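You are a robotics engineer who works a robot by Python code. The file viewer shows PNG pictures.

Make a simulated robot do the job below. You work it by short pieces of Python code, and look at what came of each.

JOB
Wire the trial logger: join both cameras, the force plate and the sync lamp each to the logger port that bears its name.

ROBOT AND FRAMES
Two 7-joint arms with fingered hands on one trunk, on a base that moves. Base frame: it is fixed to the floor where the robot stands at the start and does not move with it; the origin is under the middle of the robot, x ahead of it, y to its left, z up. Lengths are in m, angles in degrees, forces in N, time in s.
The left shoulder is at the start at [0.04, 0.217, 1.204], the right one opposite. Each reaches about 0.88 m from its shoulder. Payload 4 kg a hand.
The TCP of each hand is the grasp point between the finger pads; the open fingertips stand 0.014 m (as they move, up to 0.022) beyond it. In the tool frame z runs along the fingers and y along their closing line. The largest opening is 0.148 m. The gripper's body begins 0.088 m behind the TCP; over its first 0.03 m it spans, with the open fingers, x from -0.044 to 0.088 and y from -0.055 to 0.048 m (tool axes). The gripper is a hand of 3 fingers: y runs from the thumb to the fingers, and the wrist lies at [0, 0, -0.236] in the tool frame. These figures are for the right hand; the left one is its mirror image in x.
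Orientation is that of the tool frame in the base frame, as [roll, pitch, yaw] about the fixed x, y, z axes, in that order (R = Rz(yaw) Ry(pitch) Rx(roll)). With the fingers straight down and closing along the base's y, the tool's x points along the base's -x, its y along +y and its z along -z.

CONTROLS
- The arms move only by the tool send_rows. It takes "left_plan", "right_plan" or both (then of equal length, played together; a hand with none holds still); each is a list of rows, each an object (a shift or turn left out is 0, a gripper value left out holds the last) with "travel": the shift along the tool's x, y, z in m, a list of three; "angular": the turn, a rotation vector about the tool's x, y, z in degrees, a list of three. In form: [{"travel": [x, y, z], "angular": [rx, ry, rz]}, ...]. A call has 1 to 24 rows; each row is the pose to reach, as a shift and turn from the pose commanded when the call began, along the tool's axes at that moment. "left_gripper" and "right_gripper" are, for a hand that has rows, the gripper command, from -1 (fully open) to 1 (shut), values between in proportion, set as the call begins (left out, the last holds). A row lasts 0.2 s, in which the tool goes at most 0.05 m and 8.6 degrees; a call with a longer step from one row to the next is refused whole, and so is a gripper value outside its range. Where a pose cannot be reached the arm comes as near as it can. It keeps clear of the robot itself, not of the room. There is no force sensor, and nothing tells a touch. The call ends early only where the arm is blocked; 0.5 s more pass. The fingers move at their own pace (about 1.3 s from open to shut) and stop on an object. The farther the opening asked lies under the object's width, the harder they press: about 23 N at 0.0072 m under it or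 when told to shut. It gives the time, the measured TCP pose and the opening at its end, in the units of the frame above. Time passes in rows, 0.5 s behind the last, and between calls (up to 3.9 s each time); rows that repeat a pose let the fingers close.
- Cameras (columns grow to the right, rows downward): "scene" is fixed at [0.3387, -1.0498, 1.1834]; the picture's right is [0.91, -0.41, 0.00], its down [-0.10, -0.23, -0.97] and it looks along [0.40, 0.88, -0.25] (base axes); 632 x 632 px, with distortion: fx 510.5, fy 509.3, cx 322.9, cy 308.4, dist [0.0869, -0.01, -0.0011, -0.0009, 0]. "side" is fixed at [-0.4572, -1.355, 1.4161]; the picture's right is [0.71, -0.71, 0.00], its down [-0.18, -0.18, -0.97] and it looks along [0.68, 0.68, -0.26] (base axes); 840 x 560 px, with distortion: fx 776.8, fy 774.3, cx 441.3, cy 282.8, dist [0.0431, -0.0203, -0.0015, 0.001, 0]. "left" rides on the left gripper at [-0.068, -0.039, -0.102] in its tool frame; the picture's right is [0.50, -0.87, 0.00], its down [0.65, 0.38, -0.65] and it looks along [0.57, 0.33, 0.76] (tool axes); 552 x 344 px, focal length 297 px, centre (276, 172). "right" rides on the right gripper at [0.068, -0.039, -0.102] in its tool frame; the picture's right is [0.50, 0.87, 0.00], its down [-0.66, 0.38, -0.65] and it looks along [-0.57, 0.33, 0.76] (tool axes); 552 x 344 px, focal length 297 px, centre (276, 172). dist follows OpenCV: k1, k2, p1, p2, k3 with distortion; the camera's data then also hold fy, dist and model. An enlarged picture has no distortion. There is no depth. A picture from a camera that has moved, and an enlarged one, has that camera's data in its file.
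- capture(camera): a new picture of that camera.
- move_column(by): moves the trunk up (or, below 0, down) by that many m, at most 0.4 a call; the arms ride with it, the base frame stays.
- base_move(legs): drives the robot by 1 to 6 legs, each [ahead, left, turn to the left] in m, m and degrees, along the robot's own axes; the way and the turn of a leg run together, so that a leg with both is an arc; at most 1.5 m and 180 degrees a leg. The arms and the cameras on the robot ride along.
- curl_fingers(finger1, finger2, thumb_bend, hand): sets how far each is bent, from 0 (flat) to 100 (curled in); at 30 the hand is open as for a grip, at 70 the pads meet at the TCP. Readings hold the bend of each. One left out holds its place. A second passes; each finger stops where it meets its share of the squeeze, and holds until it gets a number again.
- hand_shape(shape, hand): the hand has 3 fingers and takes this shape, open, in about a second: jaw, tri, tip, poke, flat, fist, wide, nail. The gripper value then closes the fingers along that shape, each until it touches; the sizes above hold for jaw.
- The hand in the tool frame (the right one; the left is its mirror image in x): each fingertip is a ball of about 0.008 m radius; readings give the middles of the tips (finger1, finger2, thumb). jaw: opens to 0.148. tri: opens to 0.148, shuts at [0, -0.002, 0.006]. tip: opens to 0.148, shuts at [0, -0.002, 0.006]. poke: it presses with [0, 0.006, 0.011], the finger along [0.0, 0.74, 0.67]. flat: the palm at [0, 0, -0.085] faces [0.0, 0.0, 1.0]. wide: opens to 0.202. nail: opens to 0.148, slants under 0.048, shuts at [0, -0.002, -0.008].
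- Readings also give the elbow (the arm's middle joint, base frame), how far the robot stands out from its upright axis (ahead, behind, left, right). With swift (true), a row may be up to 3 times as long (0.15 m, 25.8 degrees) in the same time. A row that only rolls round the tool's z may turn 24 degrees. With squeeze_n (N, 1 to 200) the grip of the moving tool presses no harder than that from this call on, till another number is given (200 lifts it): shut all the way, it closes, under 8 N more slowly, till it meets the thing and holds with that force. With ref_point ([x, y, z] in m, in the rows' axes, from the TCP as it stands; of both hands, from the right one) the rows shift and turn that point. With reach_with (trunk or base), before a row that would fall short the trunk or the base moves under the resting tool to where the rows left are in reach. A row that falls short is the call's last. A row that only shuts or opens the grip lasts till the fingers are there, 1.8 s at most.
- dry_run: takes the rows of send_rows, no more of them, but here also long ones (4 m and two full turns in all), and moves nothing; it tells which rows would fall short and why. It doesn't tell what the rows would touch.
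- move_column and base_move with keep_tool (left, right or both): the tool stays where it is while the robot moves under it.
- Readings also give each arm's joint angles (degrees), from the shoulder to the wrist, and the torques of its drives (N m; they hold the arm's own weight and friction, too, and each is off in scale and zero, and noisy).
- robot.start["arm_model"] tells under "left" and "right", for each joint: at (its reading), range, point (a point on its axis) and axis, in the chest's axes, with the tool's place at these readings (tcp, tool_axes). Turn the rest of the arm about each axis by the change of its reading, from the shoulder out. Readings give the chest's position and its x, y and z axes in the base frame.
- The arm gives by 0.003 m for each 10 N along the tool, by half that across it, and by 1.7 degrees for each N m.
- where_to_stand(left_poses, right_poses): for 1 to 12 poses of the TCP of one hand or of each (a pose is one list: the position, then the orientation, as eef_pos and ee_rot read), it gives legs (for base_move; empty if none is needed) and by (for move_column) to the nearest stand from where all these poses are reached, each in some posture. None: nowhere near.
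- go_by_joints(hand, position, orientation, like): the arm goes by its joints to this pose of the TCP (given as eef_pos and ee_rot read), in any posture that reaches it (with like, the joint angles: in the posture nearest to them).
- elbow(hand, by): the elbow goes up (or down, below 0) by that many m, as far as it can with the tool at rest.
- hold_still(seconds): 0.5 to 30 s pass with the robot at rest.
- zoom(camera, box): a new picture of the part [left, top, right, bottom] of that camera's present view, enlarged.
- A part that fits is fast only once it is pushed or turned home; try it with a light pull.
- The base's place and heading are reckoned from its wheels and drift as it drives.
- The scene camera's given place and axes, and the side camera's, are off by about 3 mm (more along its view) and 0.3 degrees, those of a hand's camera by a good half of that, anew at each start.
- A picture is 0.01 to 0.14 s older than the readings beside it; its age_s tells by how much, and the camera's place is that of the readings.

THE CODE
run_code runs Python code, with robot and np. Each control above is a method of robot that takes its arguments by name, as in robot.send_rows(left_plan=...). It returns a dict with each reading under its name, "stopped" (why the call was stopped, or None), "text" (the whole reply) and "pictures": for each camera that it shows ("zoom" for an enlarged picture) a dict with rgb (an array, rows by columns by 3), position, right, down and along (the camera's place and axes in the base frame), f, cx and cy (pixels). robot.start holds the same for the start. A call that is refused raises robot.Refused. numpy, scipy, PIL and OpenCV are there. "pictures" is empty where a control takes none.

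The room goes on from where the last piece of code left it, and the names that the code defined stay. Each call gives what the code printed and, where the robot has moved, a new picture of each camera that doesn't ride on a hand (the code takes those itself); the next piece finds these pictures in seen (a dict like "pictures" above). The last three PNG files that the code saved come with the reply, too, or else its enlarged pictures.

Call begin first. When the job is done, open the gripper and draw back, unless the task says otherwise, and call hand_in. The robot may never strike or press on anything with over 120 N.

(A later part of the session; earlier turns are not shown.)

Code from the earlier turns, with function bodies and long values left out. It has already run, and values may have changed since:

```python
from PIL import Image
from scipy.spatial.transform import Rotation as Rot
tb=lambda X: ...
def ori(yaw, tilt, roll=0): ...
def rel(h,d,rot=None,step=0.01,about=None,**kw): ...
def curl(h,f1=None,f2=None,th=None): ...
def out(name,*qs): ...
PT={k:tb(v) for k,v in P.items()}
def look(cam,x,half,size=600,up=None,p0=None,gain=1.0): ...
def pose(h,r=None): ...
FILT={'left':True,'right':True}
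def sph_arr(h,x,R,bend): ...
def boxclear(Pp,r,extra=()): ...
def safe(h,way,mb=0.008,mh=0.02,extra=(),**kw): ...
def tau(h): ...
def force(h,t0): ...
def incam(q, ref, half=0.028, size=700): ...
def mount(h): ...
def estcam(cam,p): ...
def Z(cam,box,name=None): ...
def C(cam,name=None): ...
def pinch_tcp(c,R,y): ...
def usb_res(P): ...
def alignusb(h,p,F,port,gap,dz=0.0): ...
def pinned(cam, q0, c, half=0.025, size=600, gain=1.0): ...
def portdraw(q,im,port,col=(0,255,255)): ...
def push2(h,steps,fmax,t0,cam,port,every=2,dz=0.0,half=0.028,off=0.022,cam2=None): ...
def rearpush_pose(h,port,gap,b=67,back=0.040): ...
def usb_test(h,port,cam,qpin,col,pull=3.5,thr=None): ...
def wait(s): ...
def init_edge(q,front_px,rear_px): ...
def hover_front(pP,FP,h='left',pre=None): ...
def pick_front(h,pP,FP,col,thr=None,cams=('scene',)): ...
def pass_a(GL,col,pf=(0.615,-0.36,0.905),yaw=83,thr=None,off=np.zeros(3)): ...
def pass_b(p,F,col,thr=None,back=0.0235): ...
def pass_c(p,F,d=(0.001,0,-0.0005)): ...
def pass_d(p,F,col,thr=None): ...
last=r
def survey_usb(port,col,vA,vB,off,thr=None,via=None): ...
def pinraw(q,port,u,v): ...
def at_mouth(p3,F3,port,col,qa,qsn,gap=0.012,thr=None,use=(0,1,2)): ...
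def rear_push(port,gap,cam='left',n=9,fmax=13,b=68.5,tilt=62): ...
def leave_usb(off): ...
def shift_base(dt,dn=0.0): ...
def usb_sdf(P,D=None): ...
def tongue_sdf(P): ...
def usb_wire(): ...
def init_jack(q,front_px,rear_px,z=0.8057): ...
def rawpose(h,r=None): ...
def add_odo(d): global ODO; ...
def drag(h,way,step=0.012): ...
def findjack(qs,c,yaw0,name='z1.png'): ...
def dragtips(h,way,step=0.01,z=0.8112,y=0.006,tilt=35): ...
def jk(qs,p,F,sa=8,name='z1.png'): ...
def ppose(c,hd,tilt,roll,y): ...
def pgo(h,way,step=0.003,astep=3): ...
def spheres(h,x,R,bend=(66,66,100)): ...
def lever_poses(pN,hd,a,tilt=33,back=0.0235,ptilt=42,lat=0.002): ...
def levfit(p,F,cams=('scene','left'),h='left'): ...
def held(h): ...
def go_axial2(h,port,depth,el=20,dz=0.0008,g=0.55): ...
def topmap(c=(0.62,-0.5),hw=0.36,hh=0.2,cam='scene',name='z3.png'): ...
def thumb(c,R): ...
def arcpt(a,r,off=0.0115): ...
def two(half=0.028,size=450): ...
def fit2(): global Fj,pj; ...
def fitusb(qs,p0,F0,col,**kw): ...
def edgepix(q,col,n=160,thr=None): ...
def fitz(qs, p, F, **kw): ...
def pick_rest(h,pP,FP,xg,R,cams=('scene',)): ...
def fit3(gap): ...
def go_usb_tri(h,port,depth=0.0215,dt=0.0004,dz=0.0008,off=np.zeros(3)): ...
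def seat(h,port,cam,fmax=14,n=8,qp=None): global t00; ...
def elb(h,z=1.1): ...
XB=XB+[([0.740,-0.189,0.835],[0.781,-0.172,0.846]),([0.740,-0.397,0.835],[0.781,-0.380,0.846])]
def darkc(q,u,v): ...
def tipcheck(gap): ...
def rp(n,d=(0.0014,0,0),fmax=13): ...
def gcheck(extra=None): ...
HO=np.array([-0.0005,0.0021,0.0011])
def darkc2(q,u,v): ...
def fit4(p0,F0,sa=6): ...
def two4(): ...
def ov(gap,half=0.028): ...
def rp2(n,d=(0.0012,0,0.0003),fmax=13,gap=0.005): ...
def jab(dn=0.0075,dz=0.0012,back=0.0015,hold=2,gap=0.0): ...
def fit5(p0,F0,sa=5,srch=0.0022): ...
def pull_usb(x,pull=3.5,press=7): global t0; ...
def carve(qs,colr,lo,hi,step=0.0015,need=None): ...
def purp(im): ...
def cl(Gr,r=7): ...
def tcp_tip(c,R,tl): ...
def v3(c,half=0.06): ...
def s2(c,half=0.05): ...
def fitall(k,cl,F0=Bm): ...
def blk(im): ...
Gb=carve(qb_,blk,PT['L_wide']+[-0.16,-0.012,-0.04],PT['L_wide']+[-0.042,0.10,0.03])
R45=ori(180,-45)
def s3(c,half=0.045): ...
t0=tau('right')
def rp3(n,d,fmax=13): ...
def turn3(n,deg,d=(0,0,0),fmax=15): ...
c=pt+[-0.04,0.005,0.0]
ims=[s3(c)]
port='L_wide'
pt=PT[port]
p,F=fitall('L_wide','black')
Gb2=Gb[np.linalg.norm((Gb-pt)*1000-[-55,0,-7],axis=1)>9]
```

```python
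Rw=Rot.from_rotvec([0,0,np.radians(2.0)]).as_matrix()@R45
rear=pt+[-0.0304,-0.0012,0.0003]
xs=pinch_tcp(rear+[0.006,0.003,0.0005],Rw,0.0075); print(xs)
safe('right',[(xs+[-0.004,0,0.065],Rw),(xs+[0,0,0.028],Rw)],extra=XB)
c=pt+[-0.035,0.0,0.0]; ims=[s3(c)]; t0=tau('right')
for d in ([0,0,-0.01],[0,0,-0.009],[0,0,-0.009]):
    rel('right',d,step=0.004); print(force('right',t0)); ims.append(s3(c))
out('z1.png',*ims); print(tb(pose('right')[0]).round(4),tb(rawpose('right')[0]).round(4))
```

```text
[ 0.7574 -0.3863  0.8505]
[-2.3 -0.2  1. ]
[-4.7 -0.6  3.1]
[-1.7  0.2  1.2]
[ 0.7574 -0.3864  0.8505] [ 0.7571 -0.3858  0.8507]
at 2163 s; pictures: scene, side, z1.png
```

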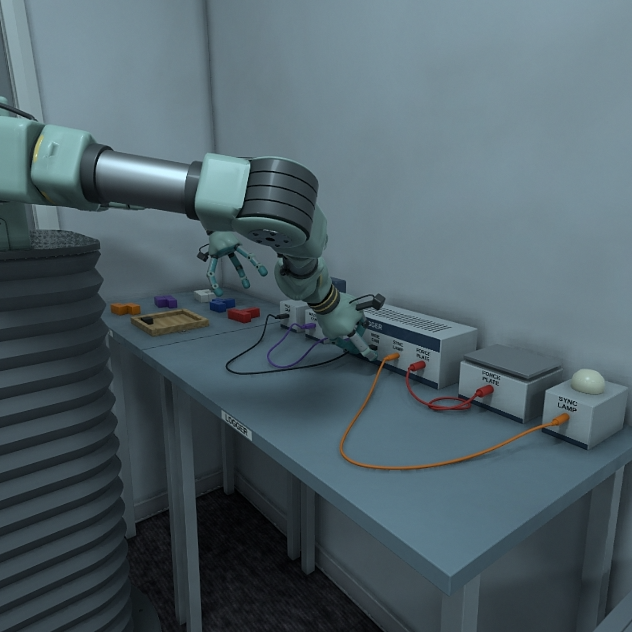

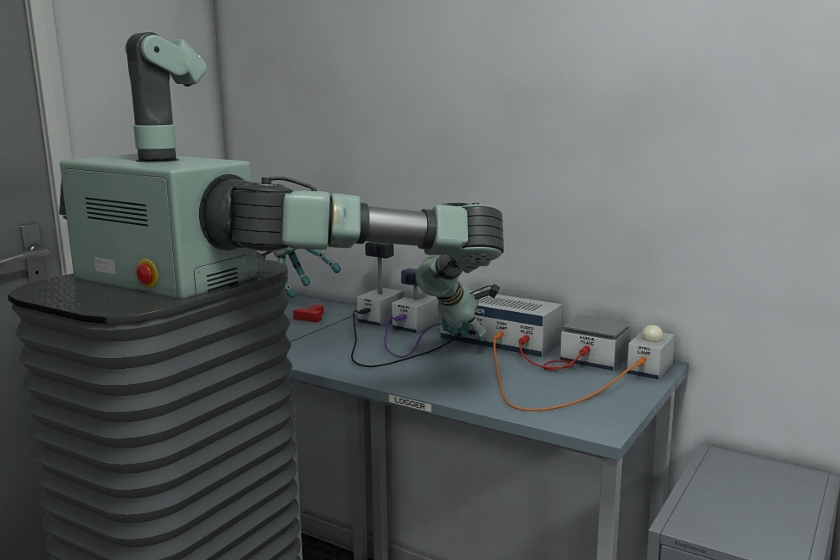

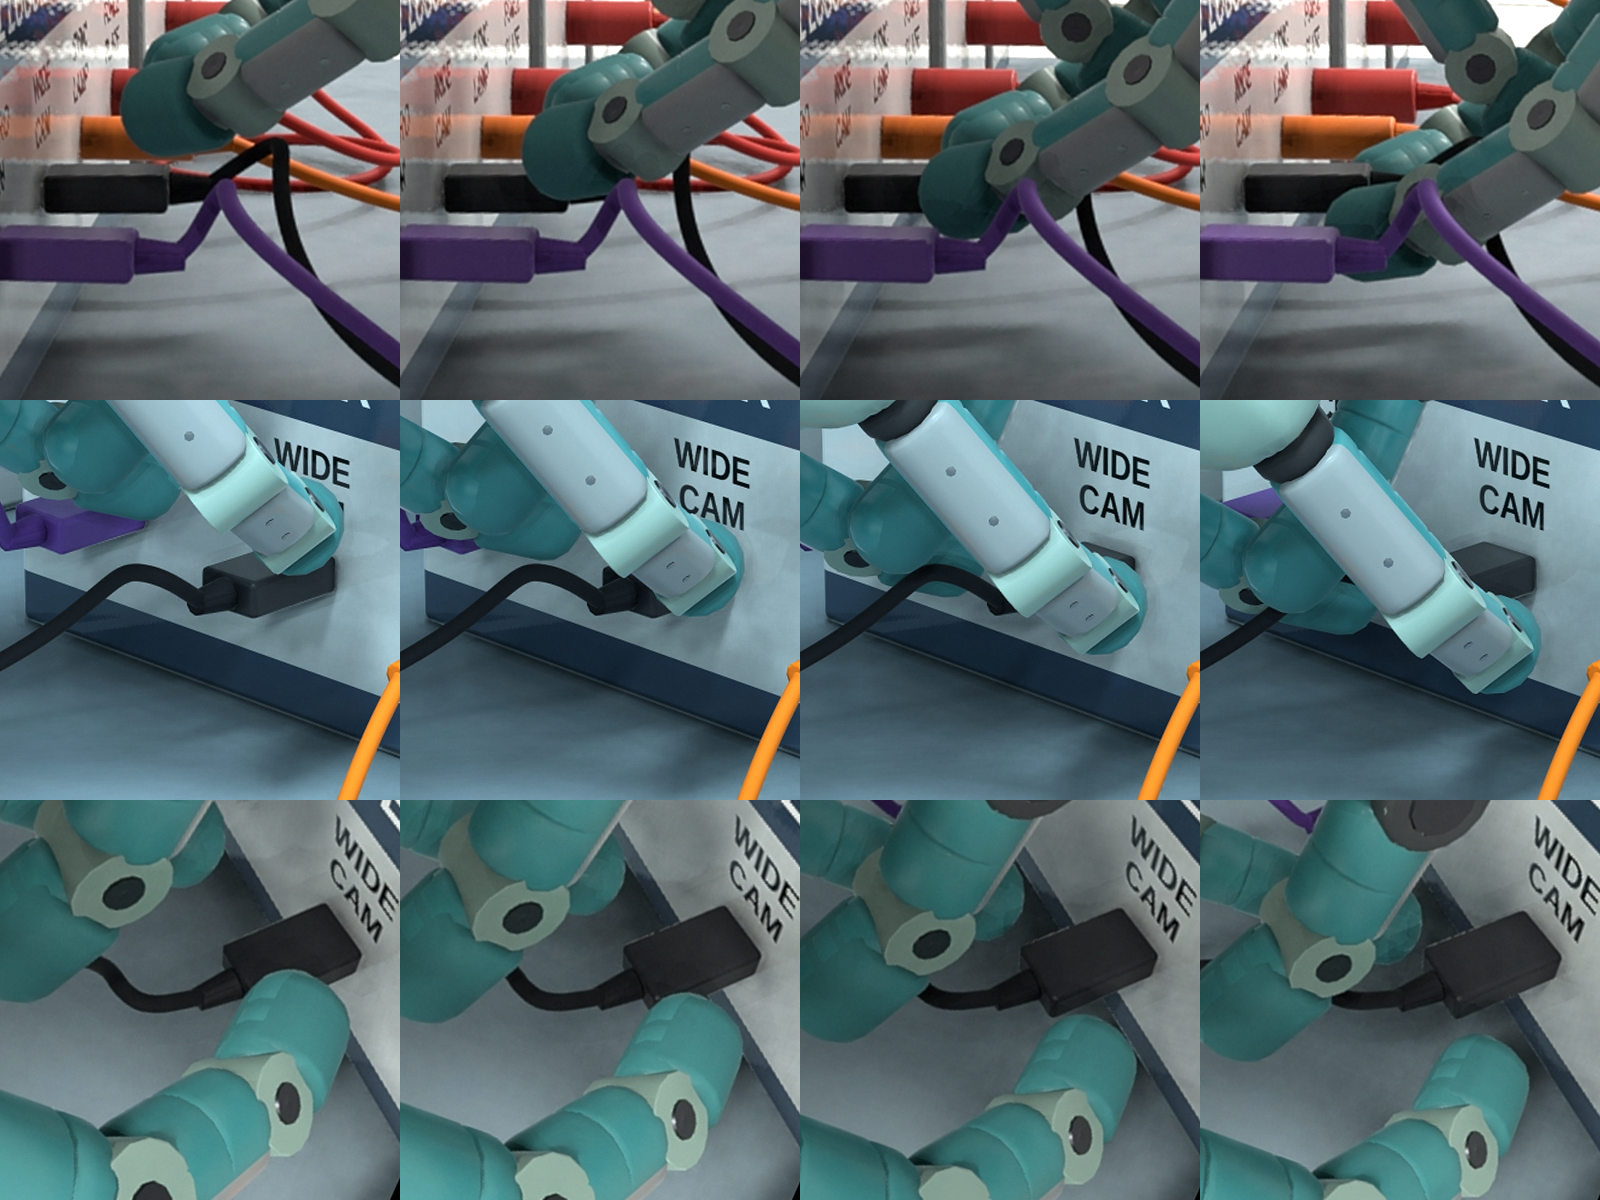

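```python
FILT['right']=False; wait(0.5); t0=tau('right'); curl('right',70,70); wait(0.8); print('closed',force('right',t0),last['right_fingertips'][:2],last['right_bend'])
V=lambda: np.vstack([look('left',pt-[0.016,0,0],0.022,450,gain=1.5)['rgb'],look('right',pt-[0.02,0,0]+HO,0.028,450,gain=1.5)['rgb']])
ims=[V()]
for i in range(8):
    rel('right',[-0.001,0,0]); F_=force('right',t0); print('pull',F_,tb(rawpose('right')[0])[0].round(4),tb(pose('right')[0])[0].round(4))
    if F_[0]>3.0: break
ims.append(V())
for i in range(7):
    rel('right',[0.0013,0,0]); F_=force('right',t0); print('press',F_)
    if F_[0]<-4: break
ims.append(V()); out('z1.png',*ims)
```

```text
closed [-3.6 -0.5 -0.2] [[0.0153, 0.0074, 0.01], [-0.0141, 0.0062, 0.009]] [64.0, 65.0, 100.0]
pull [-1.4 -0.3 -1.6] 0.7558 0.7564
pull [-1.3  0.1 -1.5] 0.7555 0.7554
pull [-0.9 -0.2 -1.2] 0.7545 0.7544
pull [-0.6 -0.3 -0.1] 0.7547 0.7534
pull [ 2.1  0.6 -2. ] 0.7541 0.7524
pull [ 3.2  0.6 -1.6] 0.7537 0.7514
press [ 0.9  0.2 -0.3]
press [-0.7 -0.1  0.3]
press [-1.7  0.1 -0.3]
press [-5.8 -0.7  0.9]
at 2170 s; pictures: scene, side, z1.png
```

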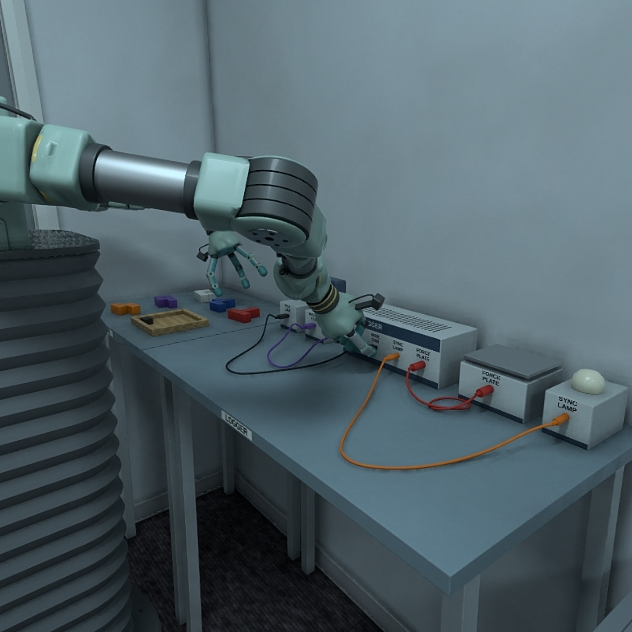

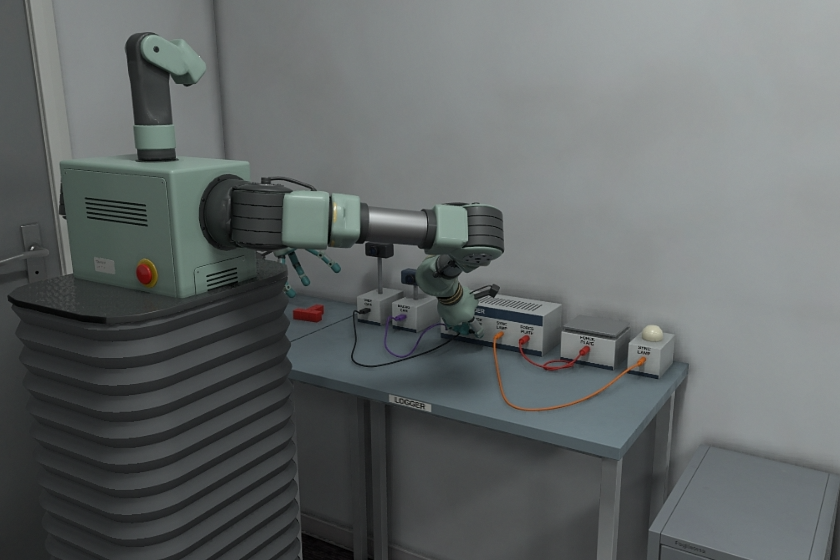

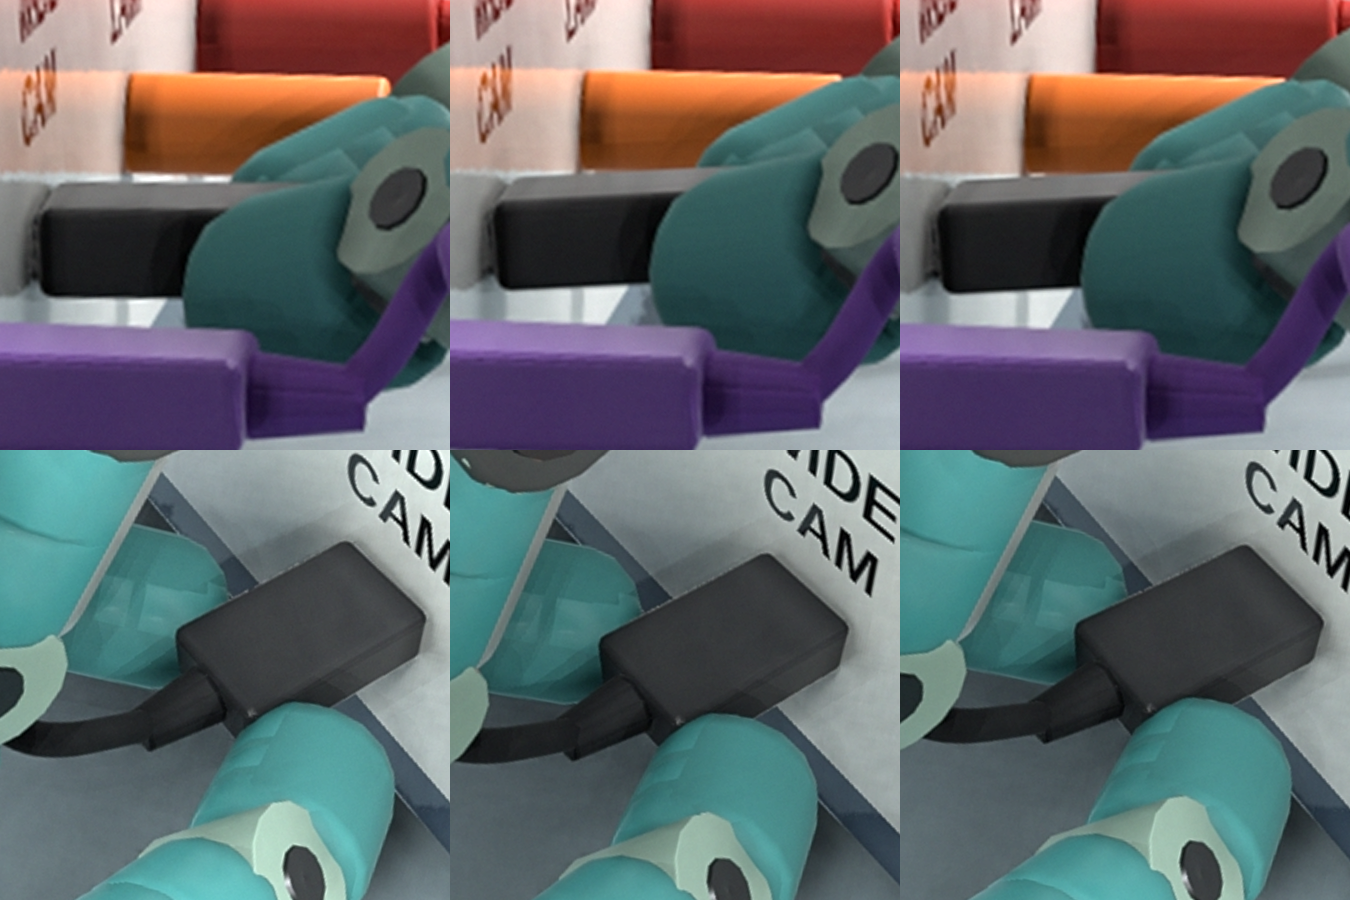

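```python
rel('right',[0,0,-0.0016],rot=[0,0,-1.5],about=pt+HO); print(force('right',t0)); ims=[V()]
rel('right',[-0.0015,0,0]); curl('right',61,61); wait(0.4); ims.append(V())
Rc=pose('right')[1]; xc=pinch_tcp(pt+[-0.0304,-0.0005,0.0]+[-0.001,0.003,0.0003],Rc,0.0075); print(xc, tb(pose('right')[0]))
rel('right',xc-tb(pose('right')[0]),step=0.003); t0=tau('right'); curl('right',70,70); wait(0.8)
print(force('right',t0),last['right_fingertips'][:2],last['right_bend']); ims.append(V()); out('z1.png',*ims)
```

```text
[-5.9 -0.8  0.2]
[ 0.7504 -0.3856  0.85  ] [ 0.7551 -0.3857  0.8489]
[-7.6 -0.5  0.8] [[0.0126, 0.0062, 0.0085], [-0.012, 0.0048, 0.0085]] [65.0, 67.0, 100.0]
at 2175 s; pictures: scene, side, z1.png
```

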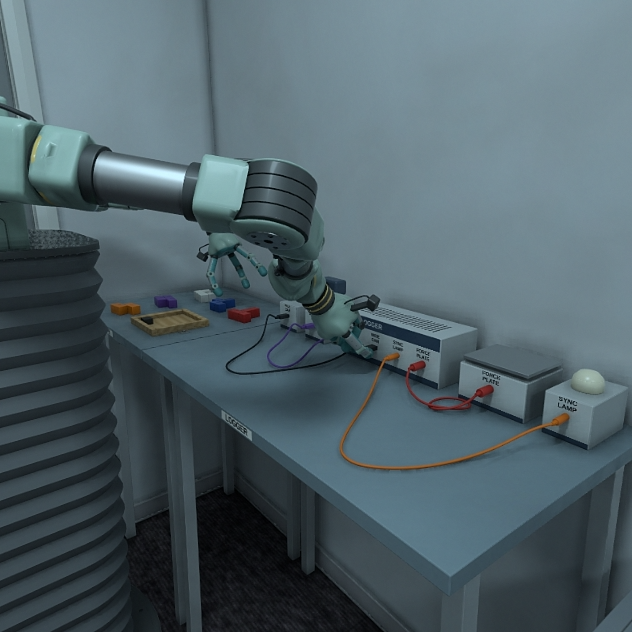

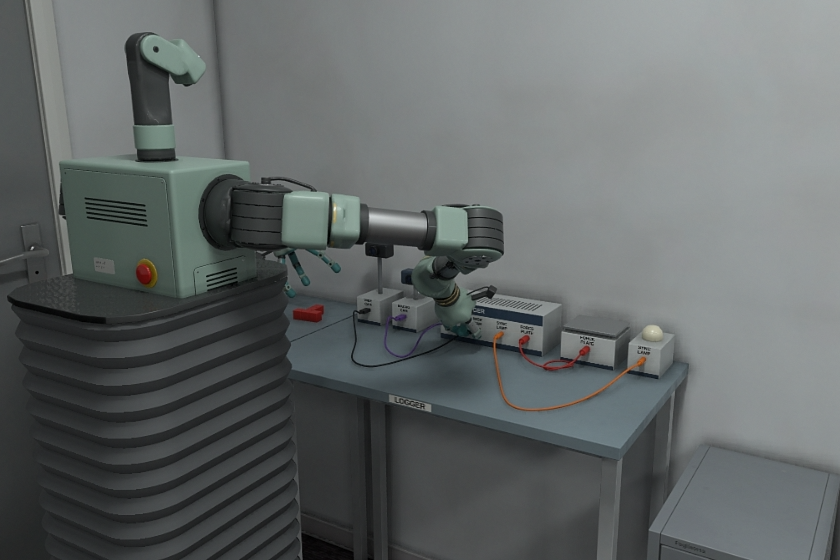

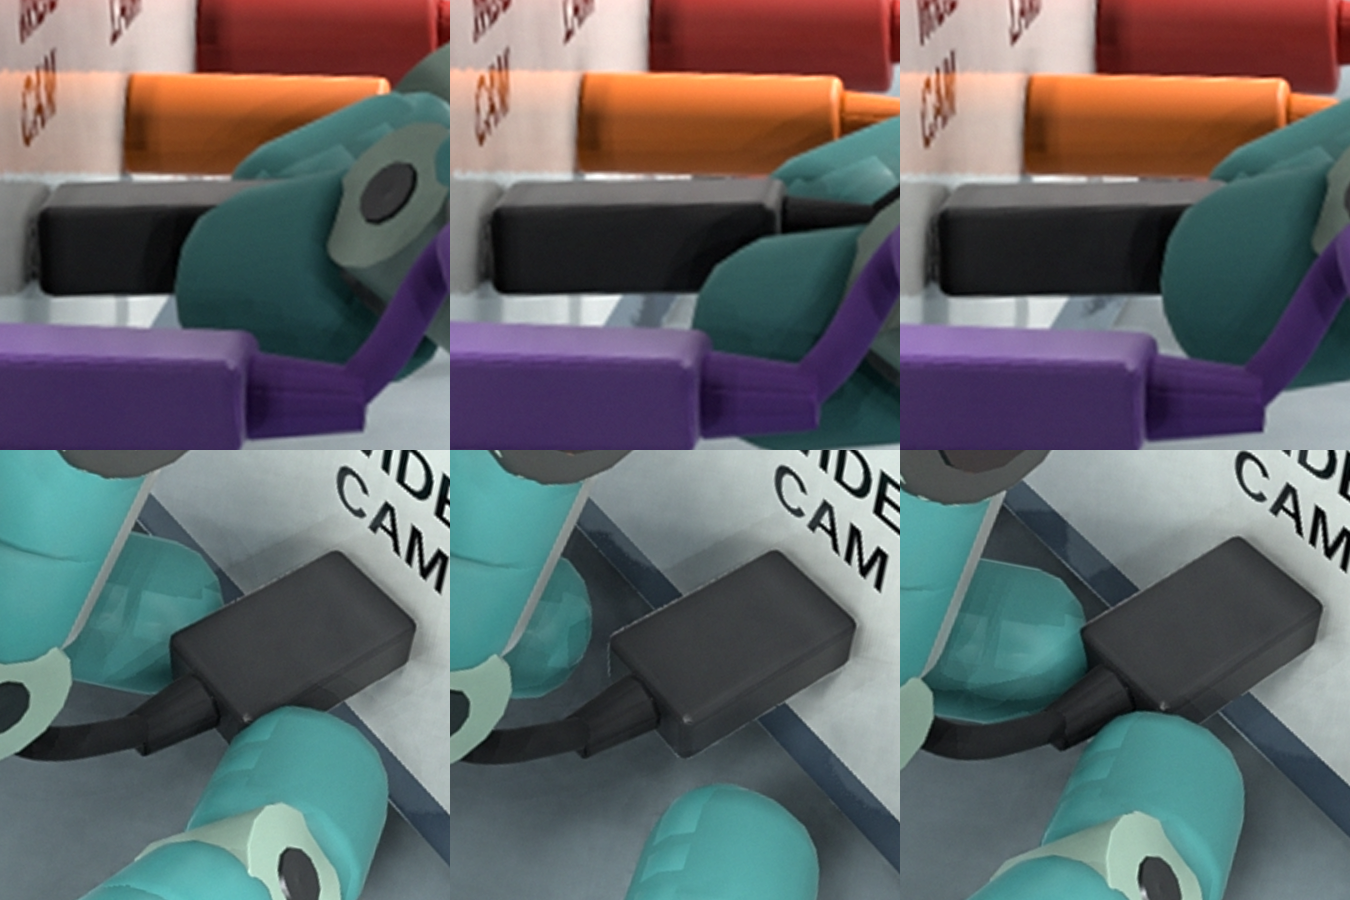

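```python
turn3(4,-0.8,(0.0008,0,0.0),fmax=13)
```

```text
0 [-10.3  -0.5   1.5] [ 0.748  -0.3861  0.8494] [ 0.7512 -0.3852  0.85  ] [[0.0126, 0.0062, 0.0085], [-0.0111, 0.0053, 0.0084]]
1 [-8.1 -0.4 -0.3] [ 0.7481 -0.3859  0.8495] [ 0.752  -0.3848  0.85  ] [[0.0135, 0.0065, 0.0094], [-0.0111, 0.0053, 0.0084]]
2 [-13.3  -0.9   2.5] [ 0.7486 -0.3845  0.8503] [ 0.7528 -0.3844  0.85  ] [[0.0135, 0.0065, 0.0094], [-0.0111, 0.0053, 0.0084]]
at 2177 s; pictures: scene, side, z1.png
```

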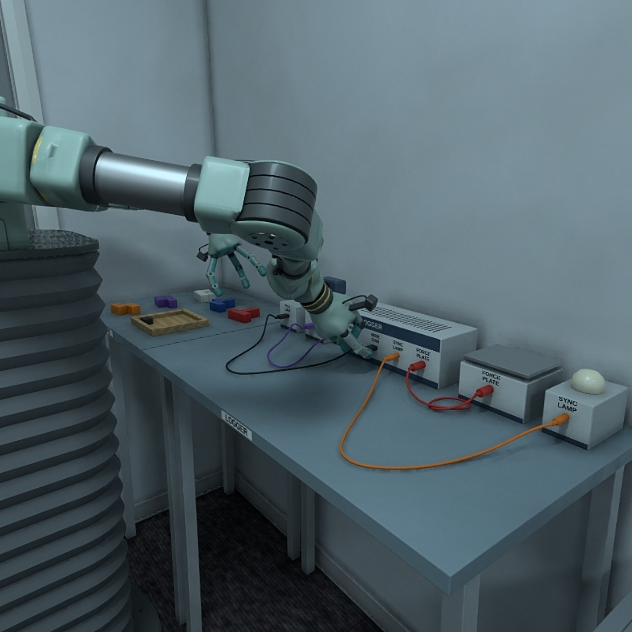

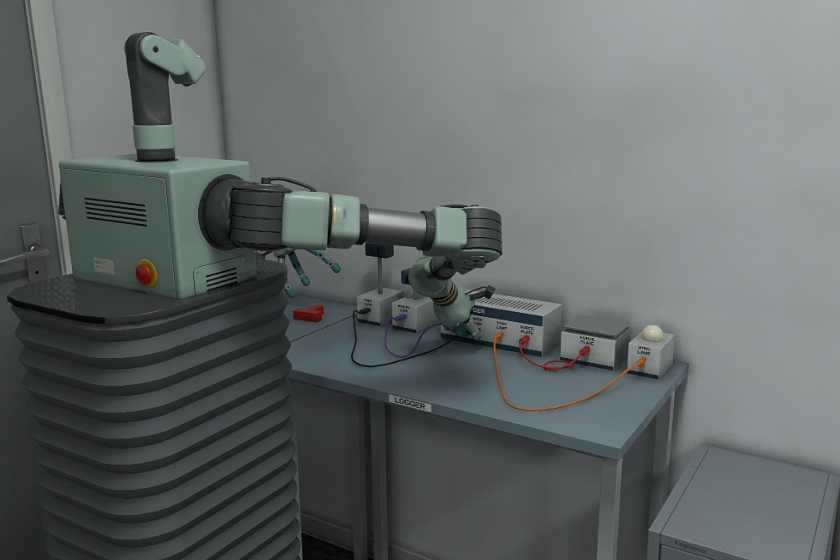

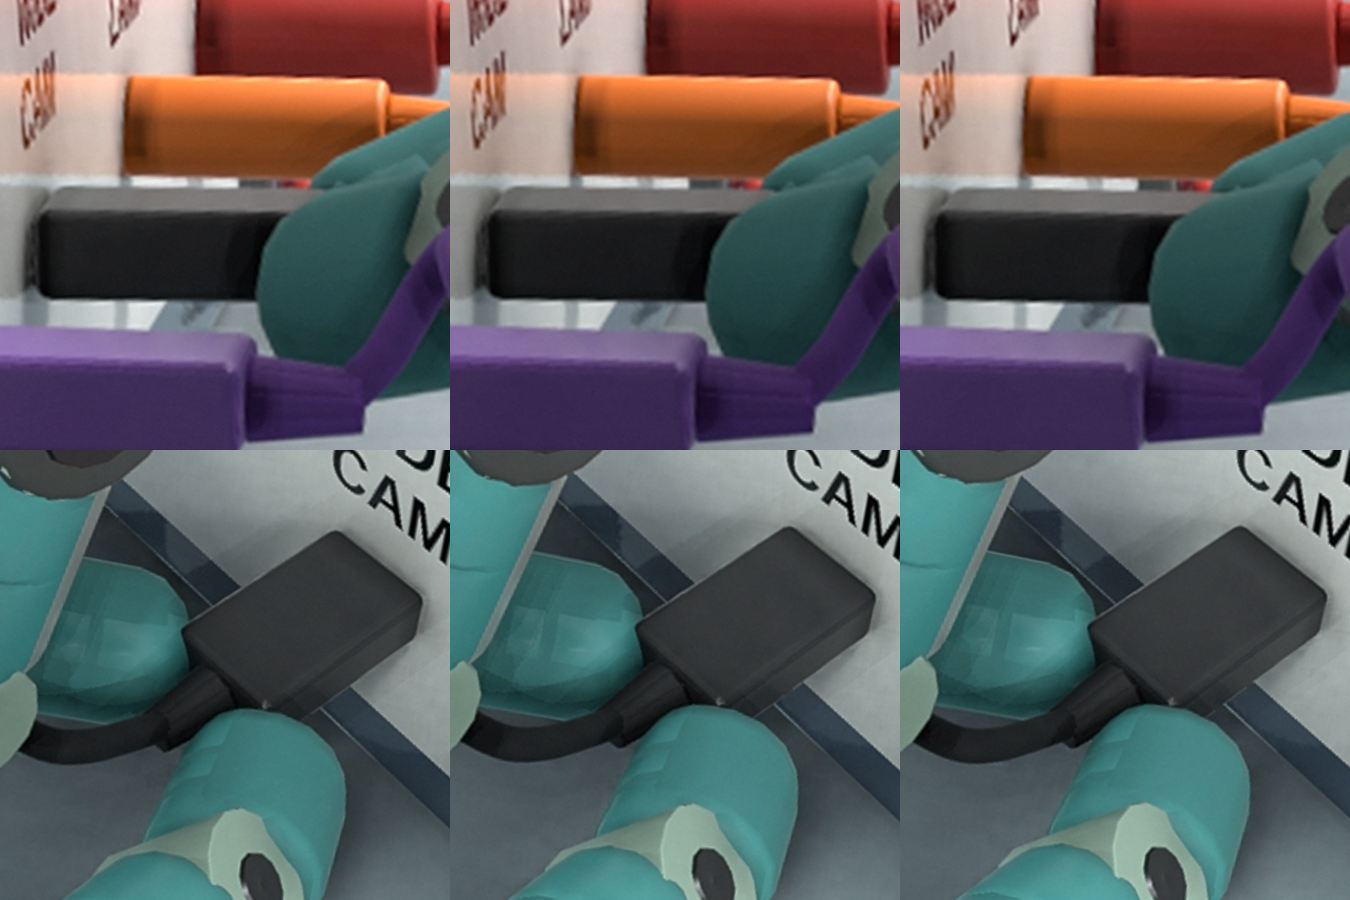

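```python
turn3(3,-1.1,(0.0005,0.0002,0.0001),fmax=15)
```

```text
0 [-10.2  -0.7  -0.4] [ 0.7497 -0.3843  0.8494] [ 0.7534 -0.3837  0.8501] [[0.0135, 0.0065, 0.0094], [-0.0111, 0.0053, 0.0084]]
1 [-12.9  -0.2   1.7] [ 0.75   -0.3839  0.849 ] [ 0.7539 -0.3829  0.8502] [[0.0135, 0.0065, 0.0094], [-0.0114, 0.0072, 0.0081]]
2 [-12.6  -0.3   1. ] [ 0.7488 -0.3825  0.8498] [ 0.7545 -0.3822  0.8503] [[0.0135, 0.0065, 0.0094], [-0.0098, 0.0077, 0.0076]]
at 2179 s; pictures: scene, side, z1.png
```

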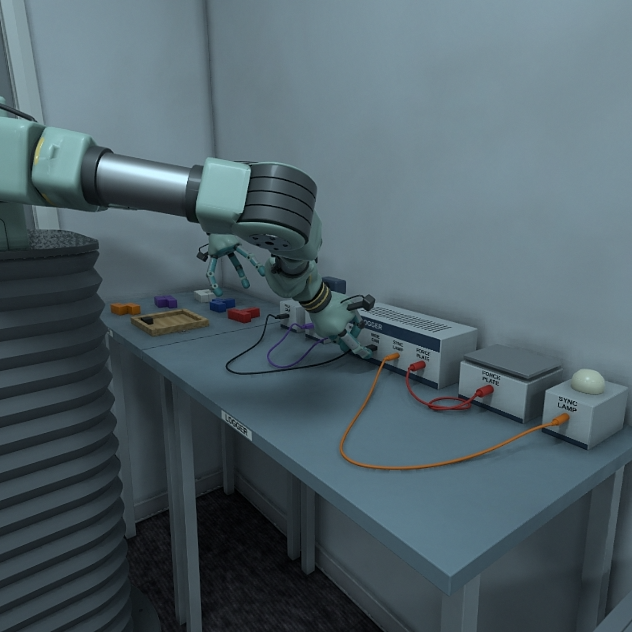

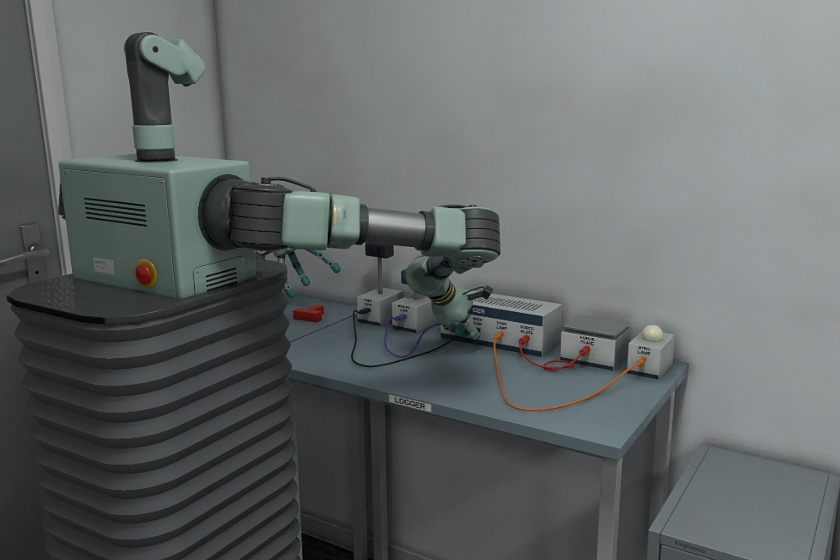

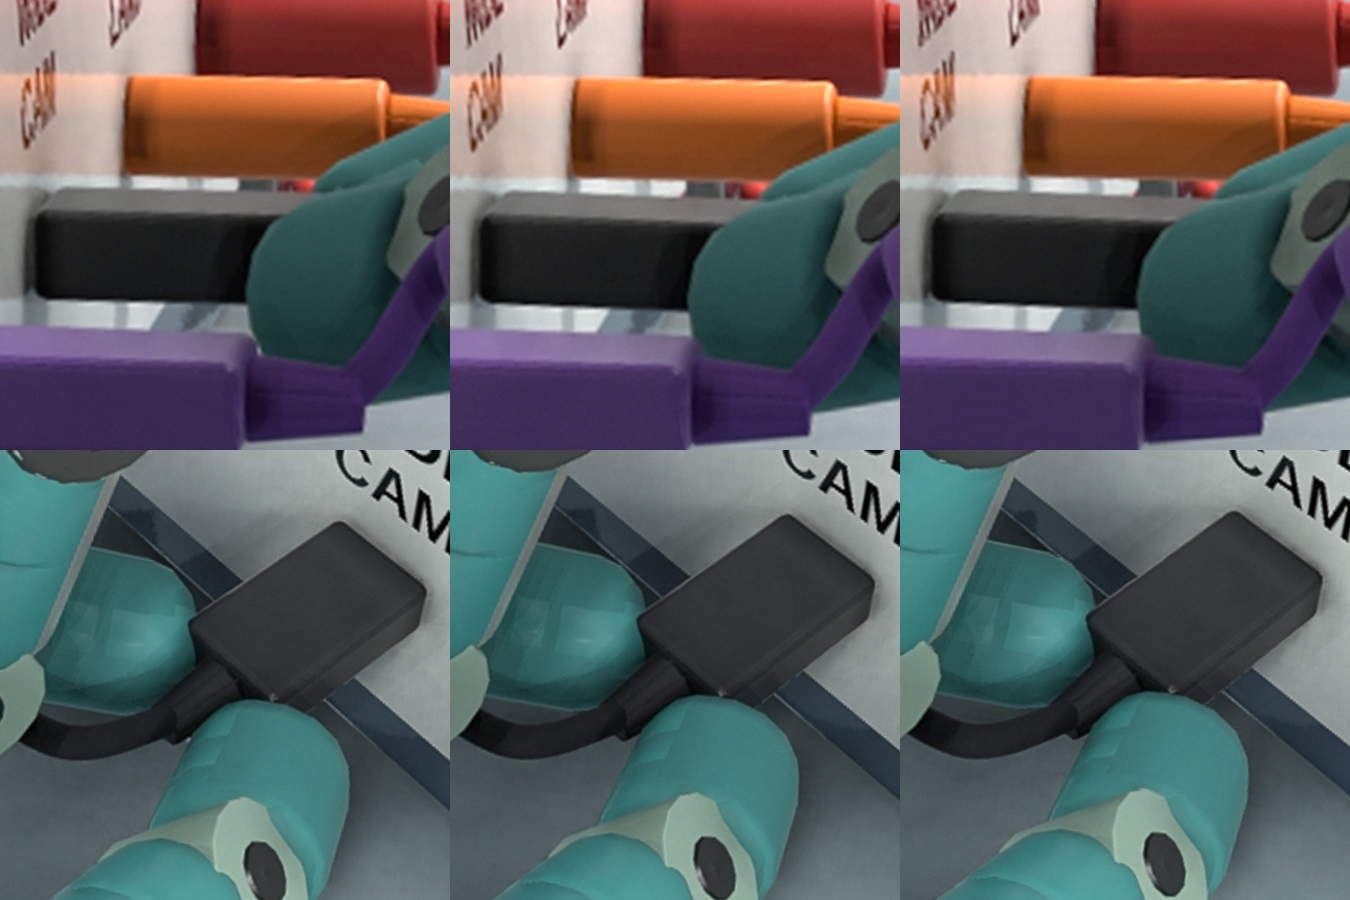

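```python
rel('right',[-0.0035,-0.0005,-0.0003]); print(force('right',t0)); curl('right',61,61); wait(0.4); FILT['right']=True
c=pt+[-0.035,0.0,0.0]; ims=[s3(c)]
for d in ([0,-0.001,0.012],[0,0,0.02]):
    rel('right',d,step=0.004); ims.append(s3(c))
out('z2.png',*ims)
rel('right',[-0.02,0,0.07],step=0.015)
for k,cl_ in(('wide_dev','black'),('macro_dev','purple'),('L_macro','purple'),('L_wide','black')): fitall(k,cl_)
out('z1.png',np.vstack([np.hstack([look(cm,PT[k]-[0.006,0,0],0.014,400,gain=1.5)['rgb'] for k in('wide_dev','macro_dev','L_macro','L_wide')]) for cm in('left','scene')]))
```

```text
[-7.   1.2  0.3]
face [ 0.78   -0.0717  0.8406] ypr [0.3, 0.1, -1.0] inl [136, 190, 171] shifts [-0.  -0.1 -0.2  0.   0.1  0.1]
wide_dev face rel [-0.3 -0.2  0.3] rear [-30.3  -0.3   0.2]
face [ 0.7801 -0.1816  0.841 ] ypr [-0.5, 0.2, -2.5] inl [86, 205, 112] shifts [ 0.3  0.5  0.2 -0.3  0.  -0.2]
macro_dev face rel [-0.6 -0.9  0.8] rear [-30.6  -0.7   0.7]
face [ 0.7802 -0.3254  0.8411] ypr [0.2, 0.8, 0.8] inl [155, 184, 89] shifts [ 0.5  1.   0.4 -0.5  0.  -0.5]
L_macro face rel [-0.5 -1.2  0.9] rear [-30.5  -1.3   0.5]
face [ 0.7805 -0.3891  0.8412] ypr [0.2, 0.7, 1.7] inl [172, 176, 157] shifts [ 0.5  1.2  0.3 -0.5  0.2 -0.7]
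L_wide face rel [-0.2 -1.   1. ] rear [-30.2  -1.1   0.6]
at 2186 s; pictures: scene, side, z2.png, z1.png
```

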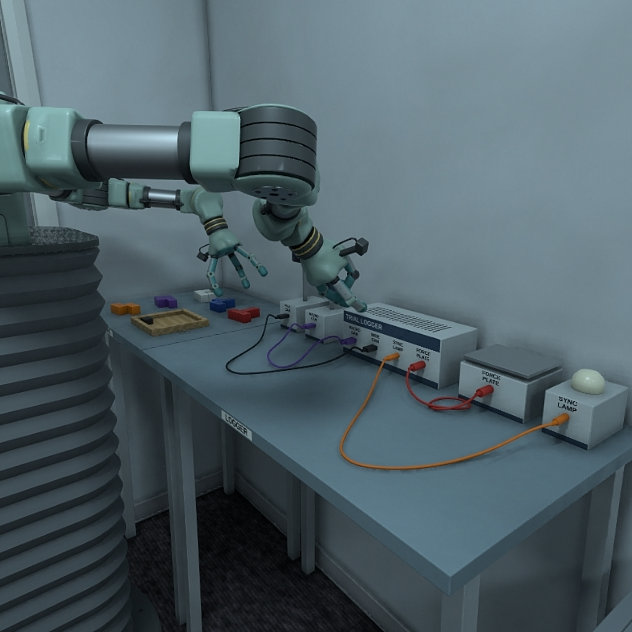

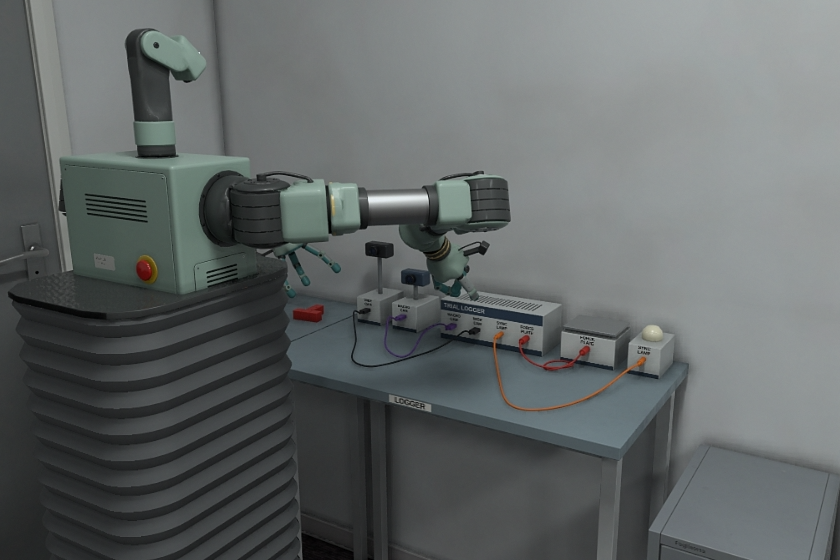

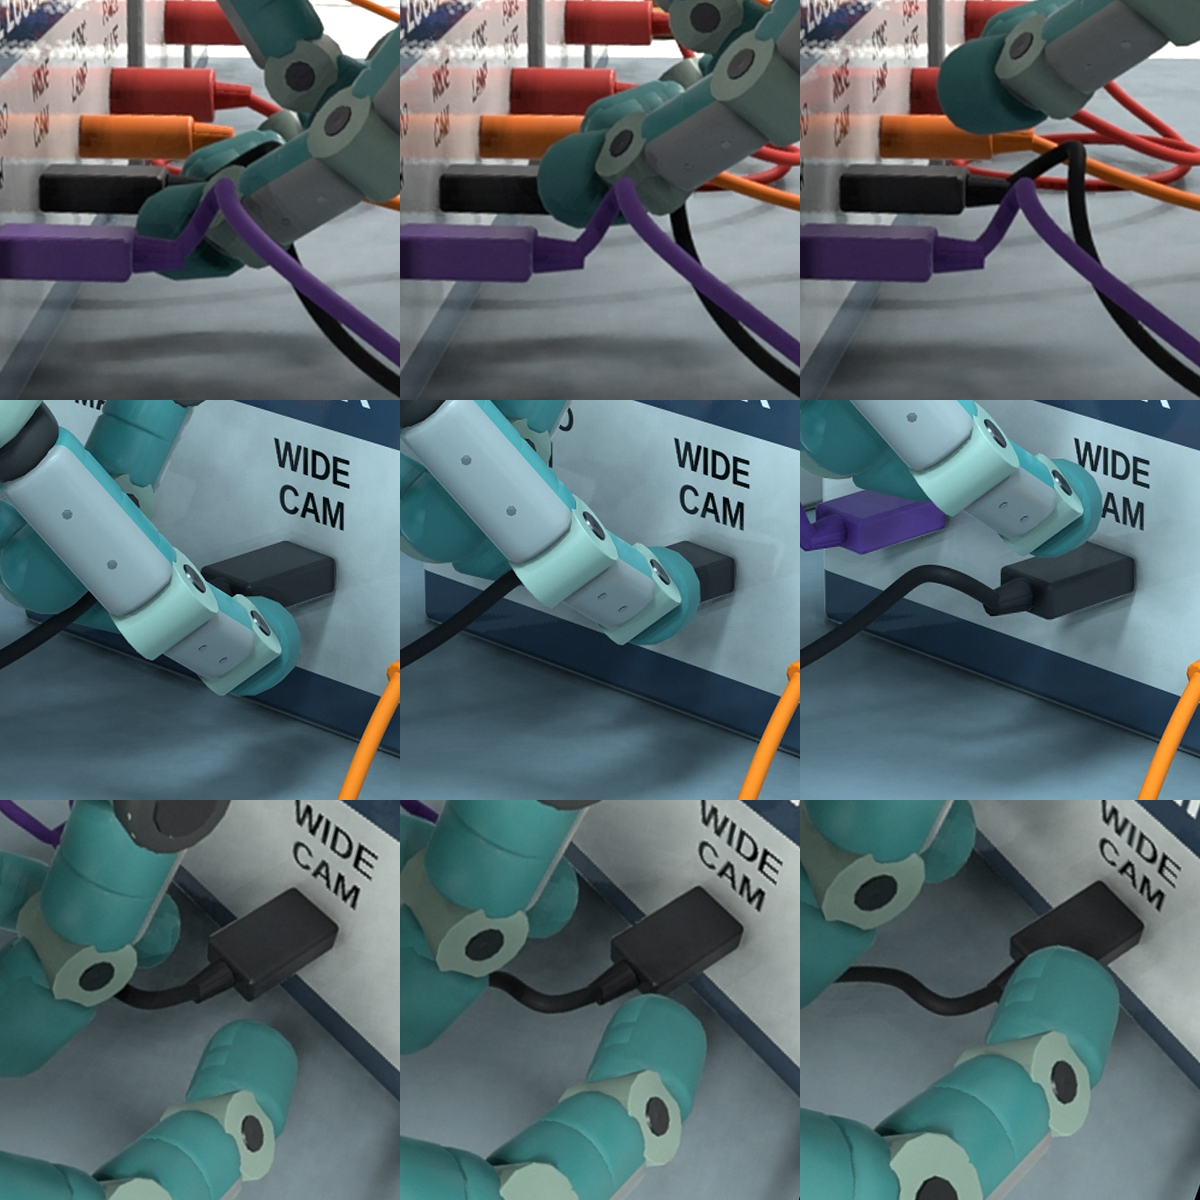

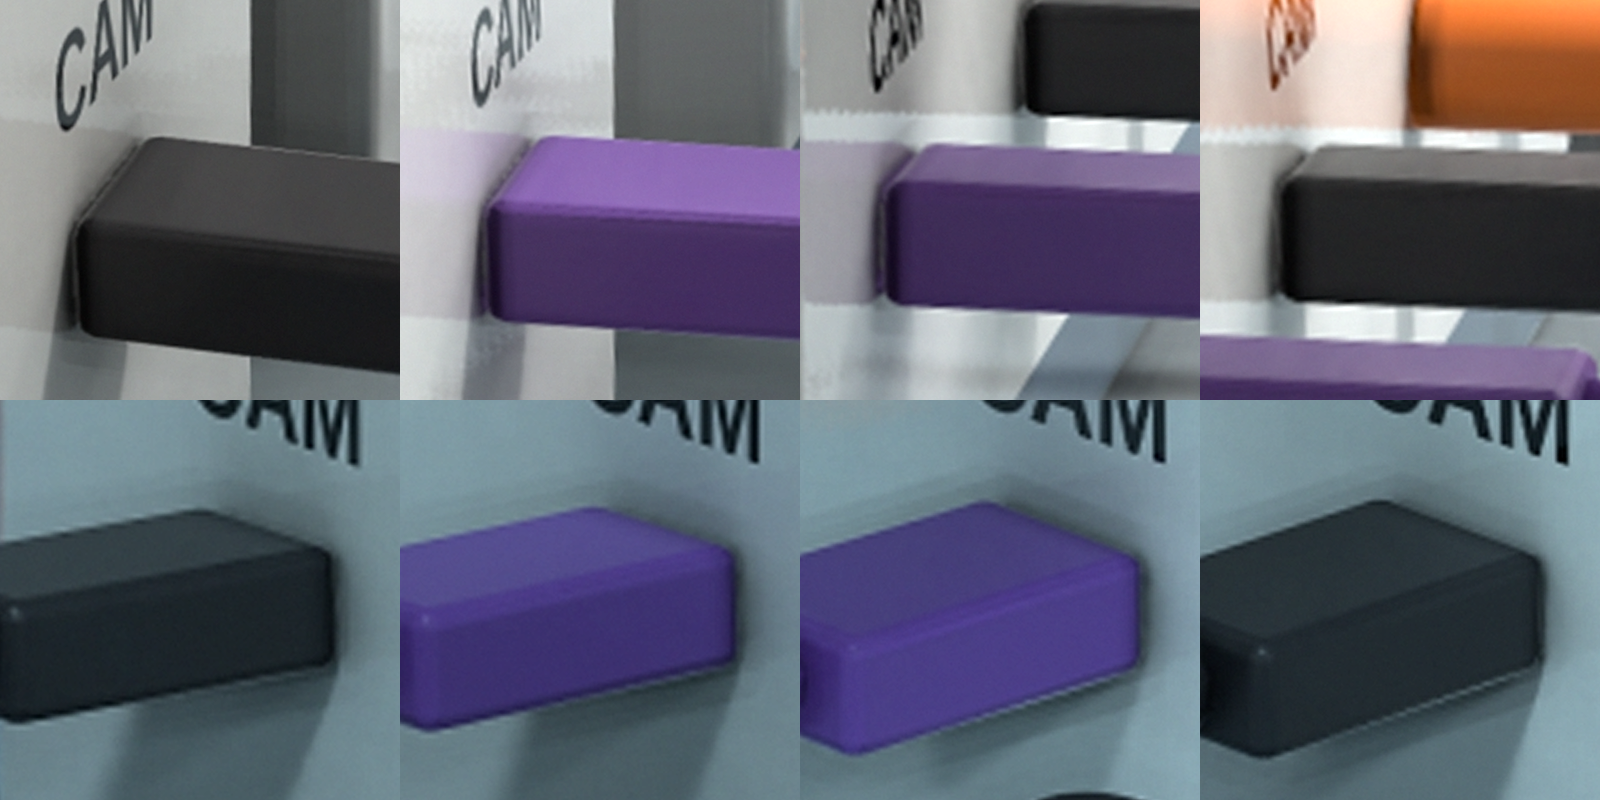

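```python
out('z1.png',np.vstack([np.hstack([look(cm,PT[k]-[0.014,0,-0.006],0.03,400,gain=1.4)['rgb'] for k in('L_sync','L_force','force_dev','sync_dev')]) for cm in('left','scene','side')]))
```

```text
at 2186 s; pictures: z1.png
```

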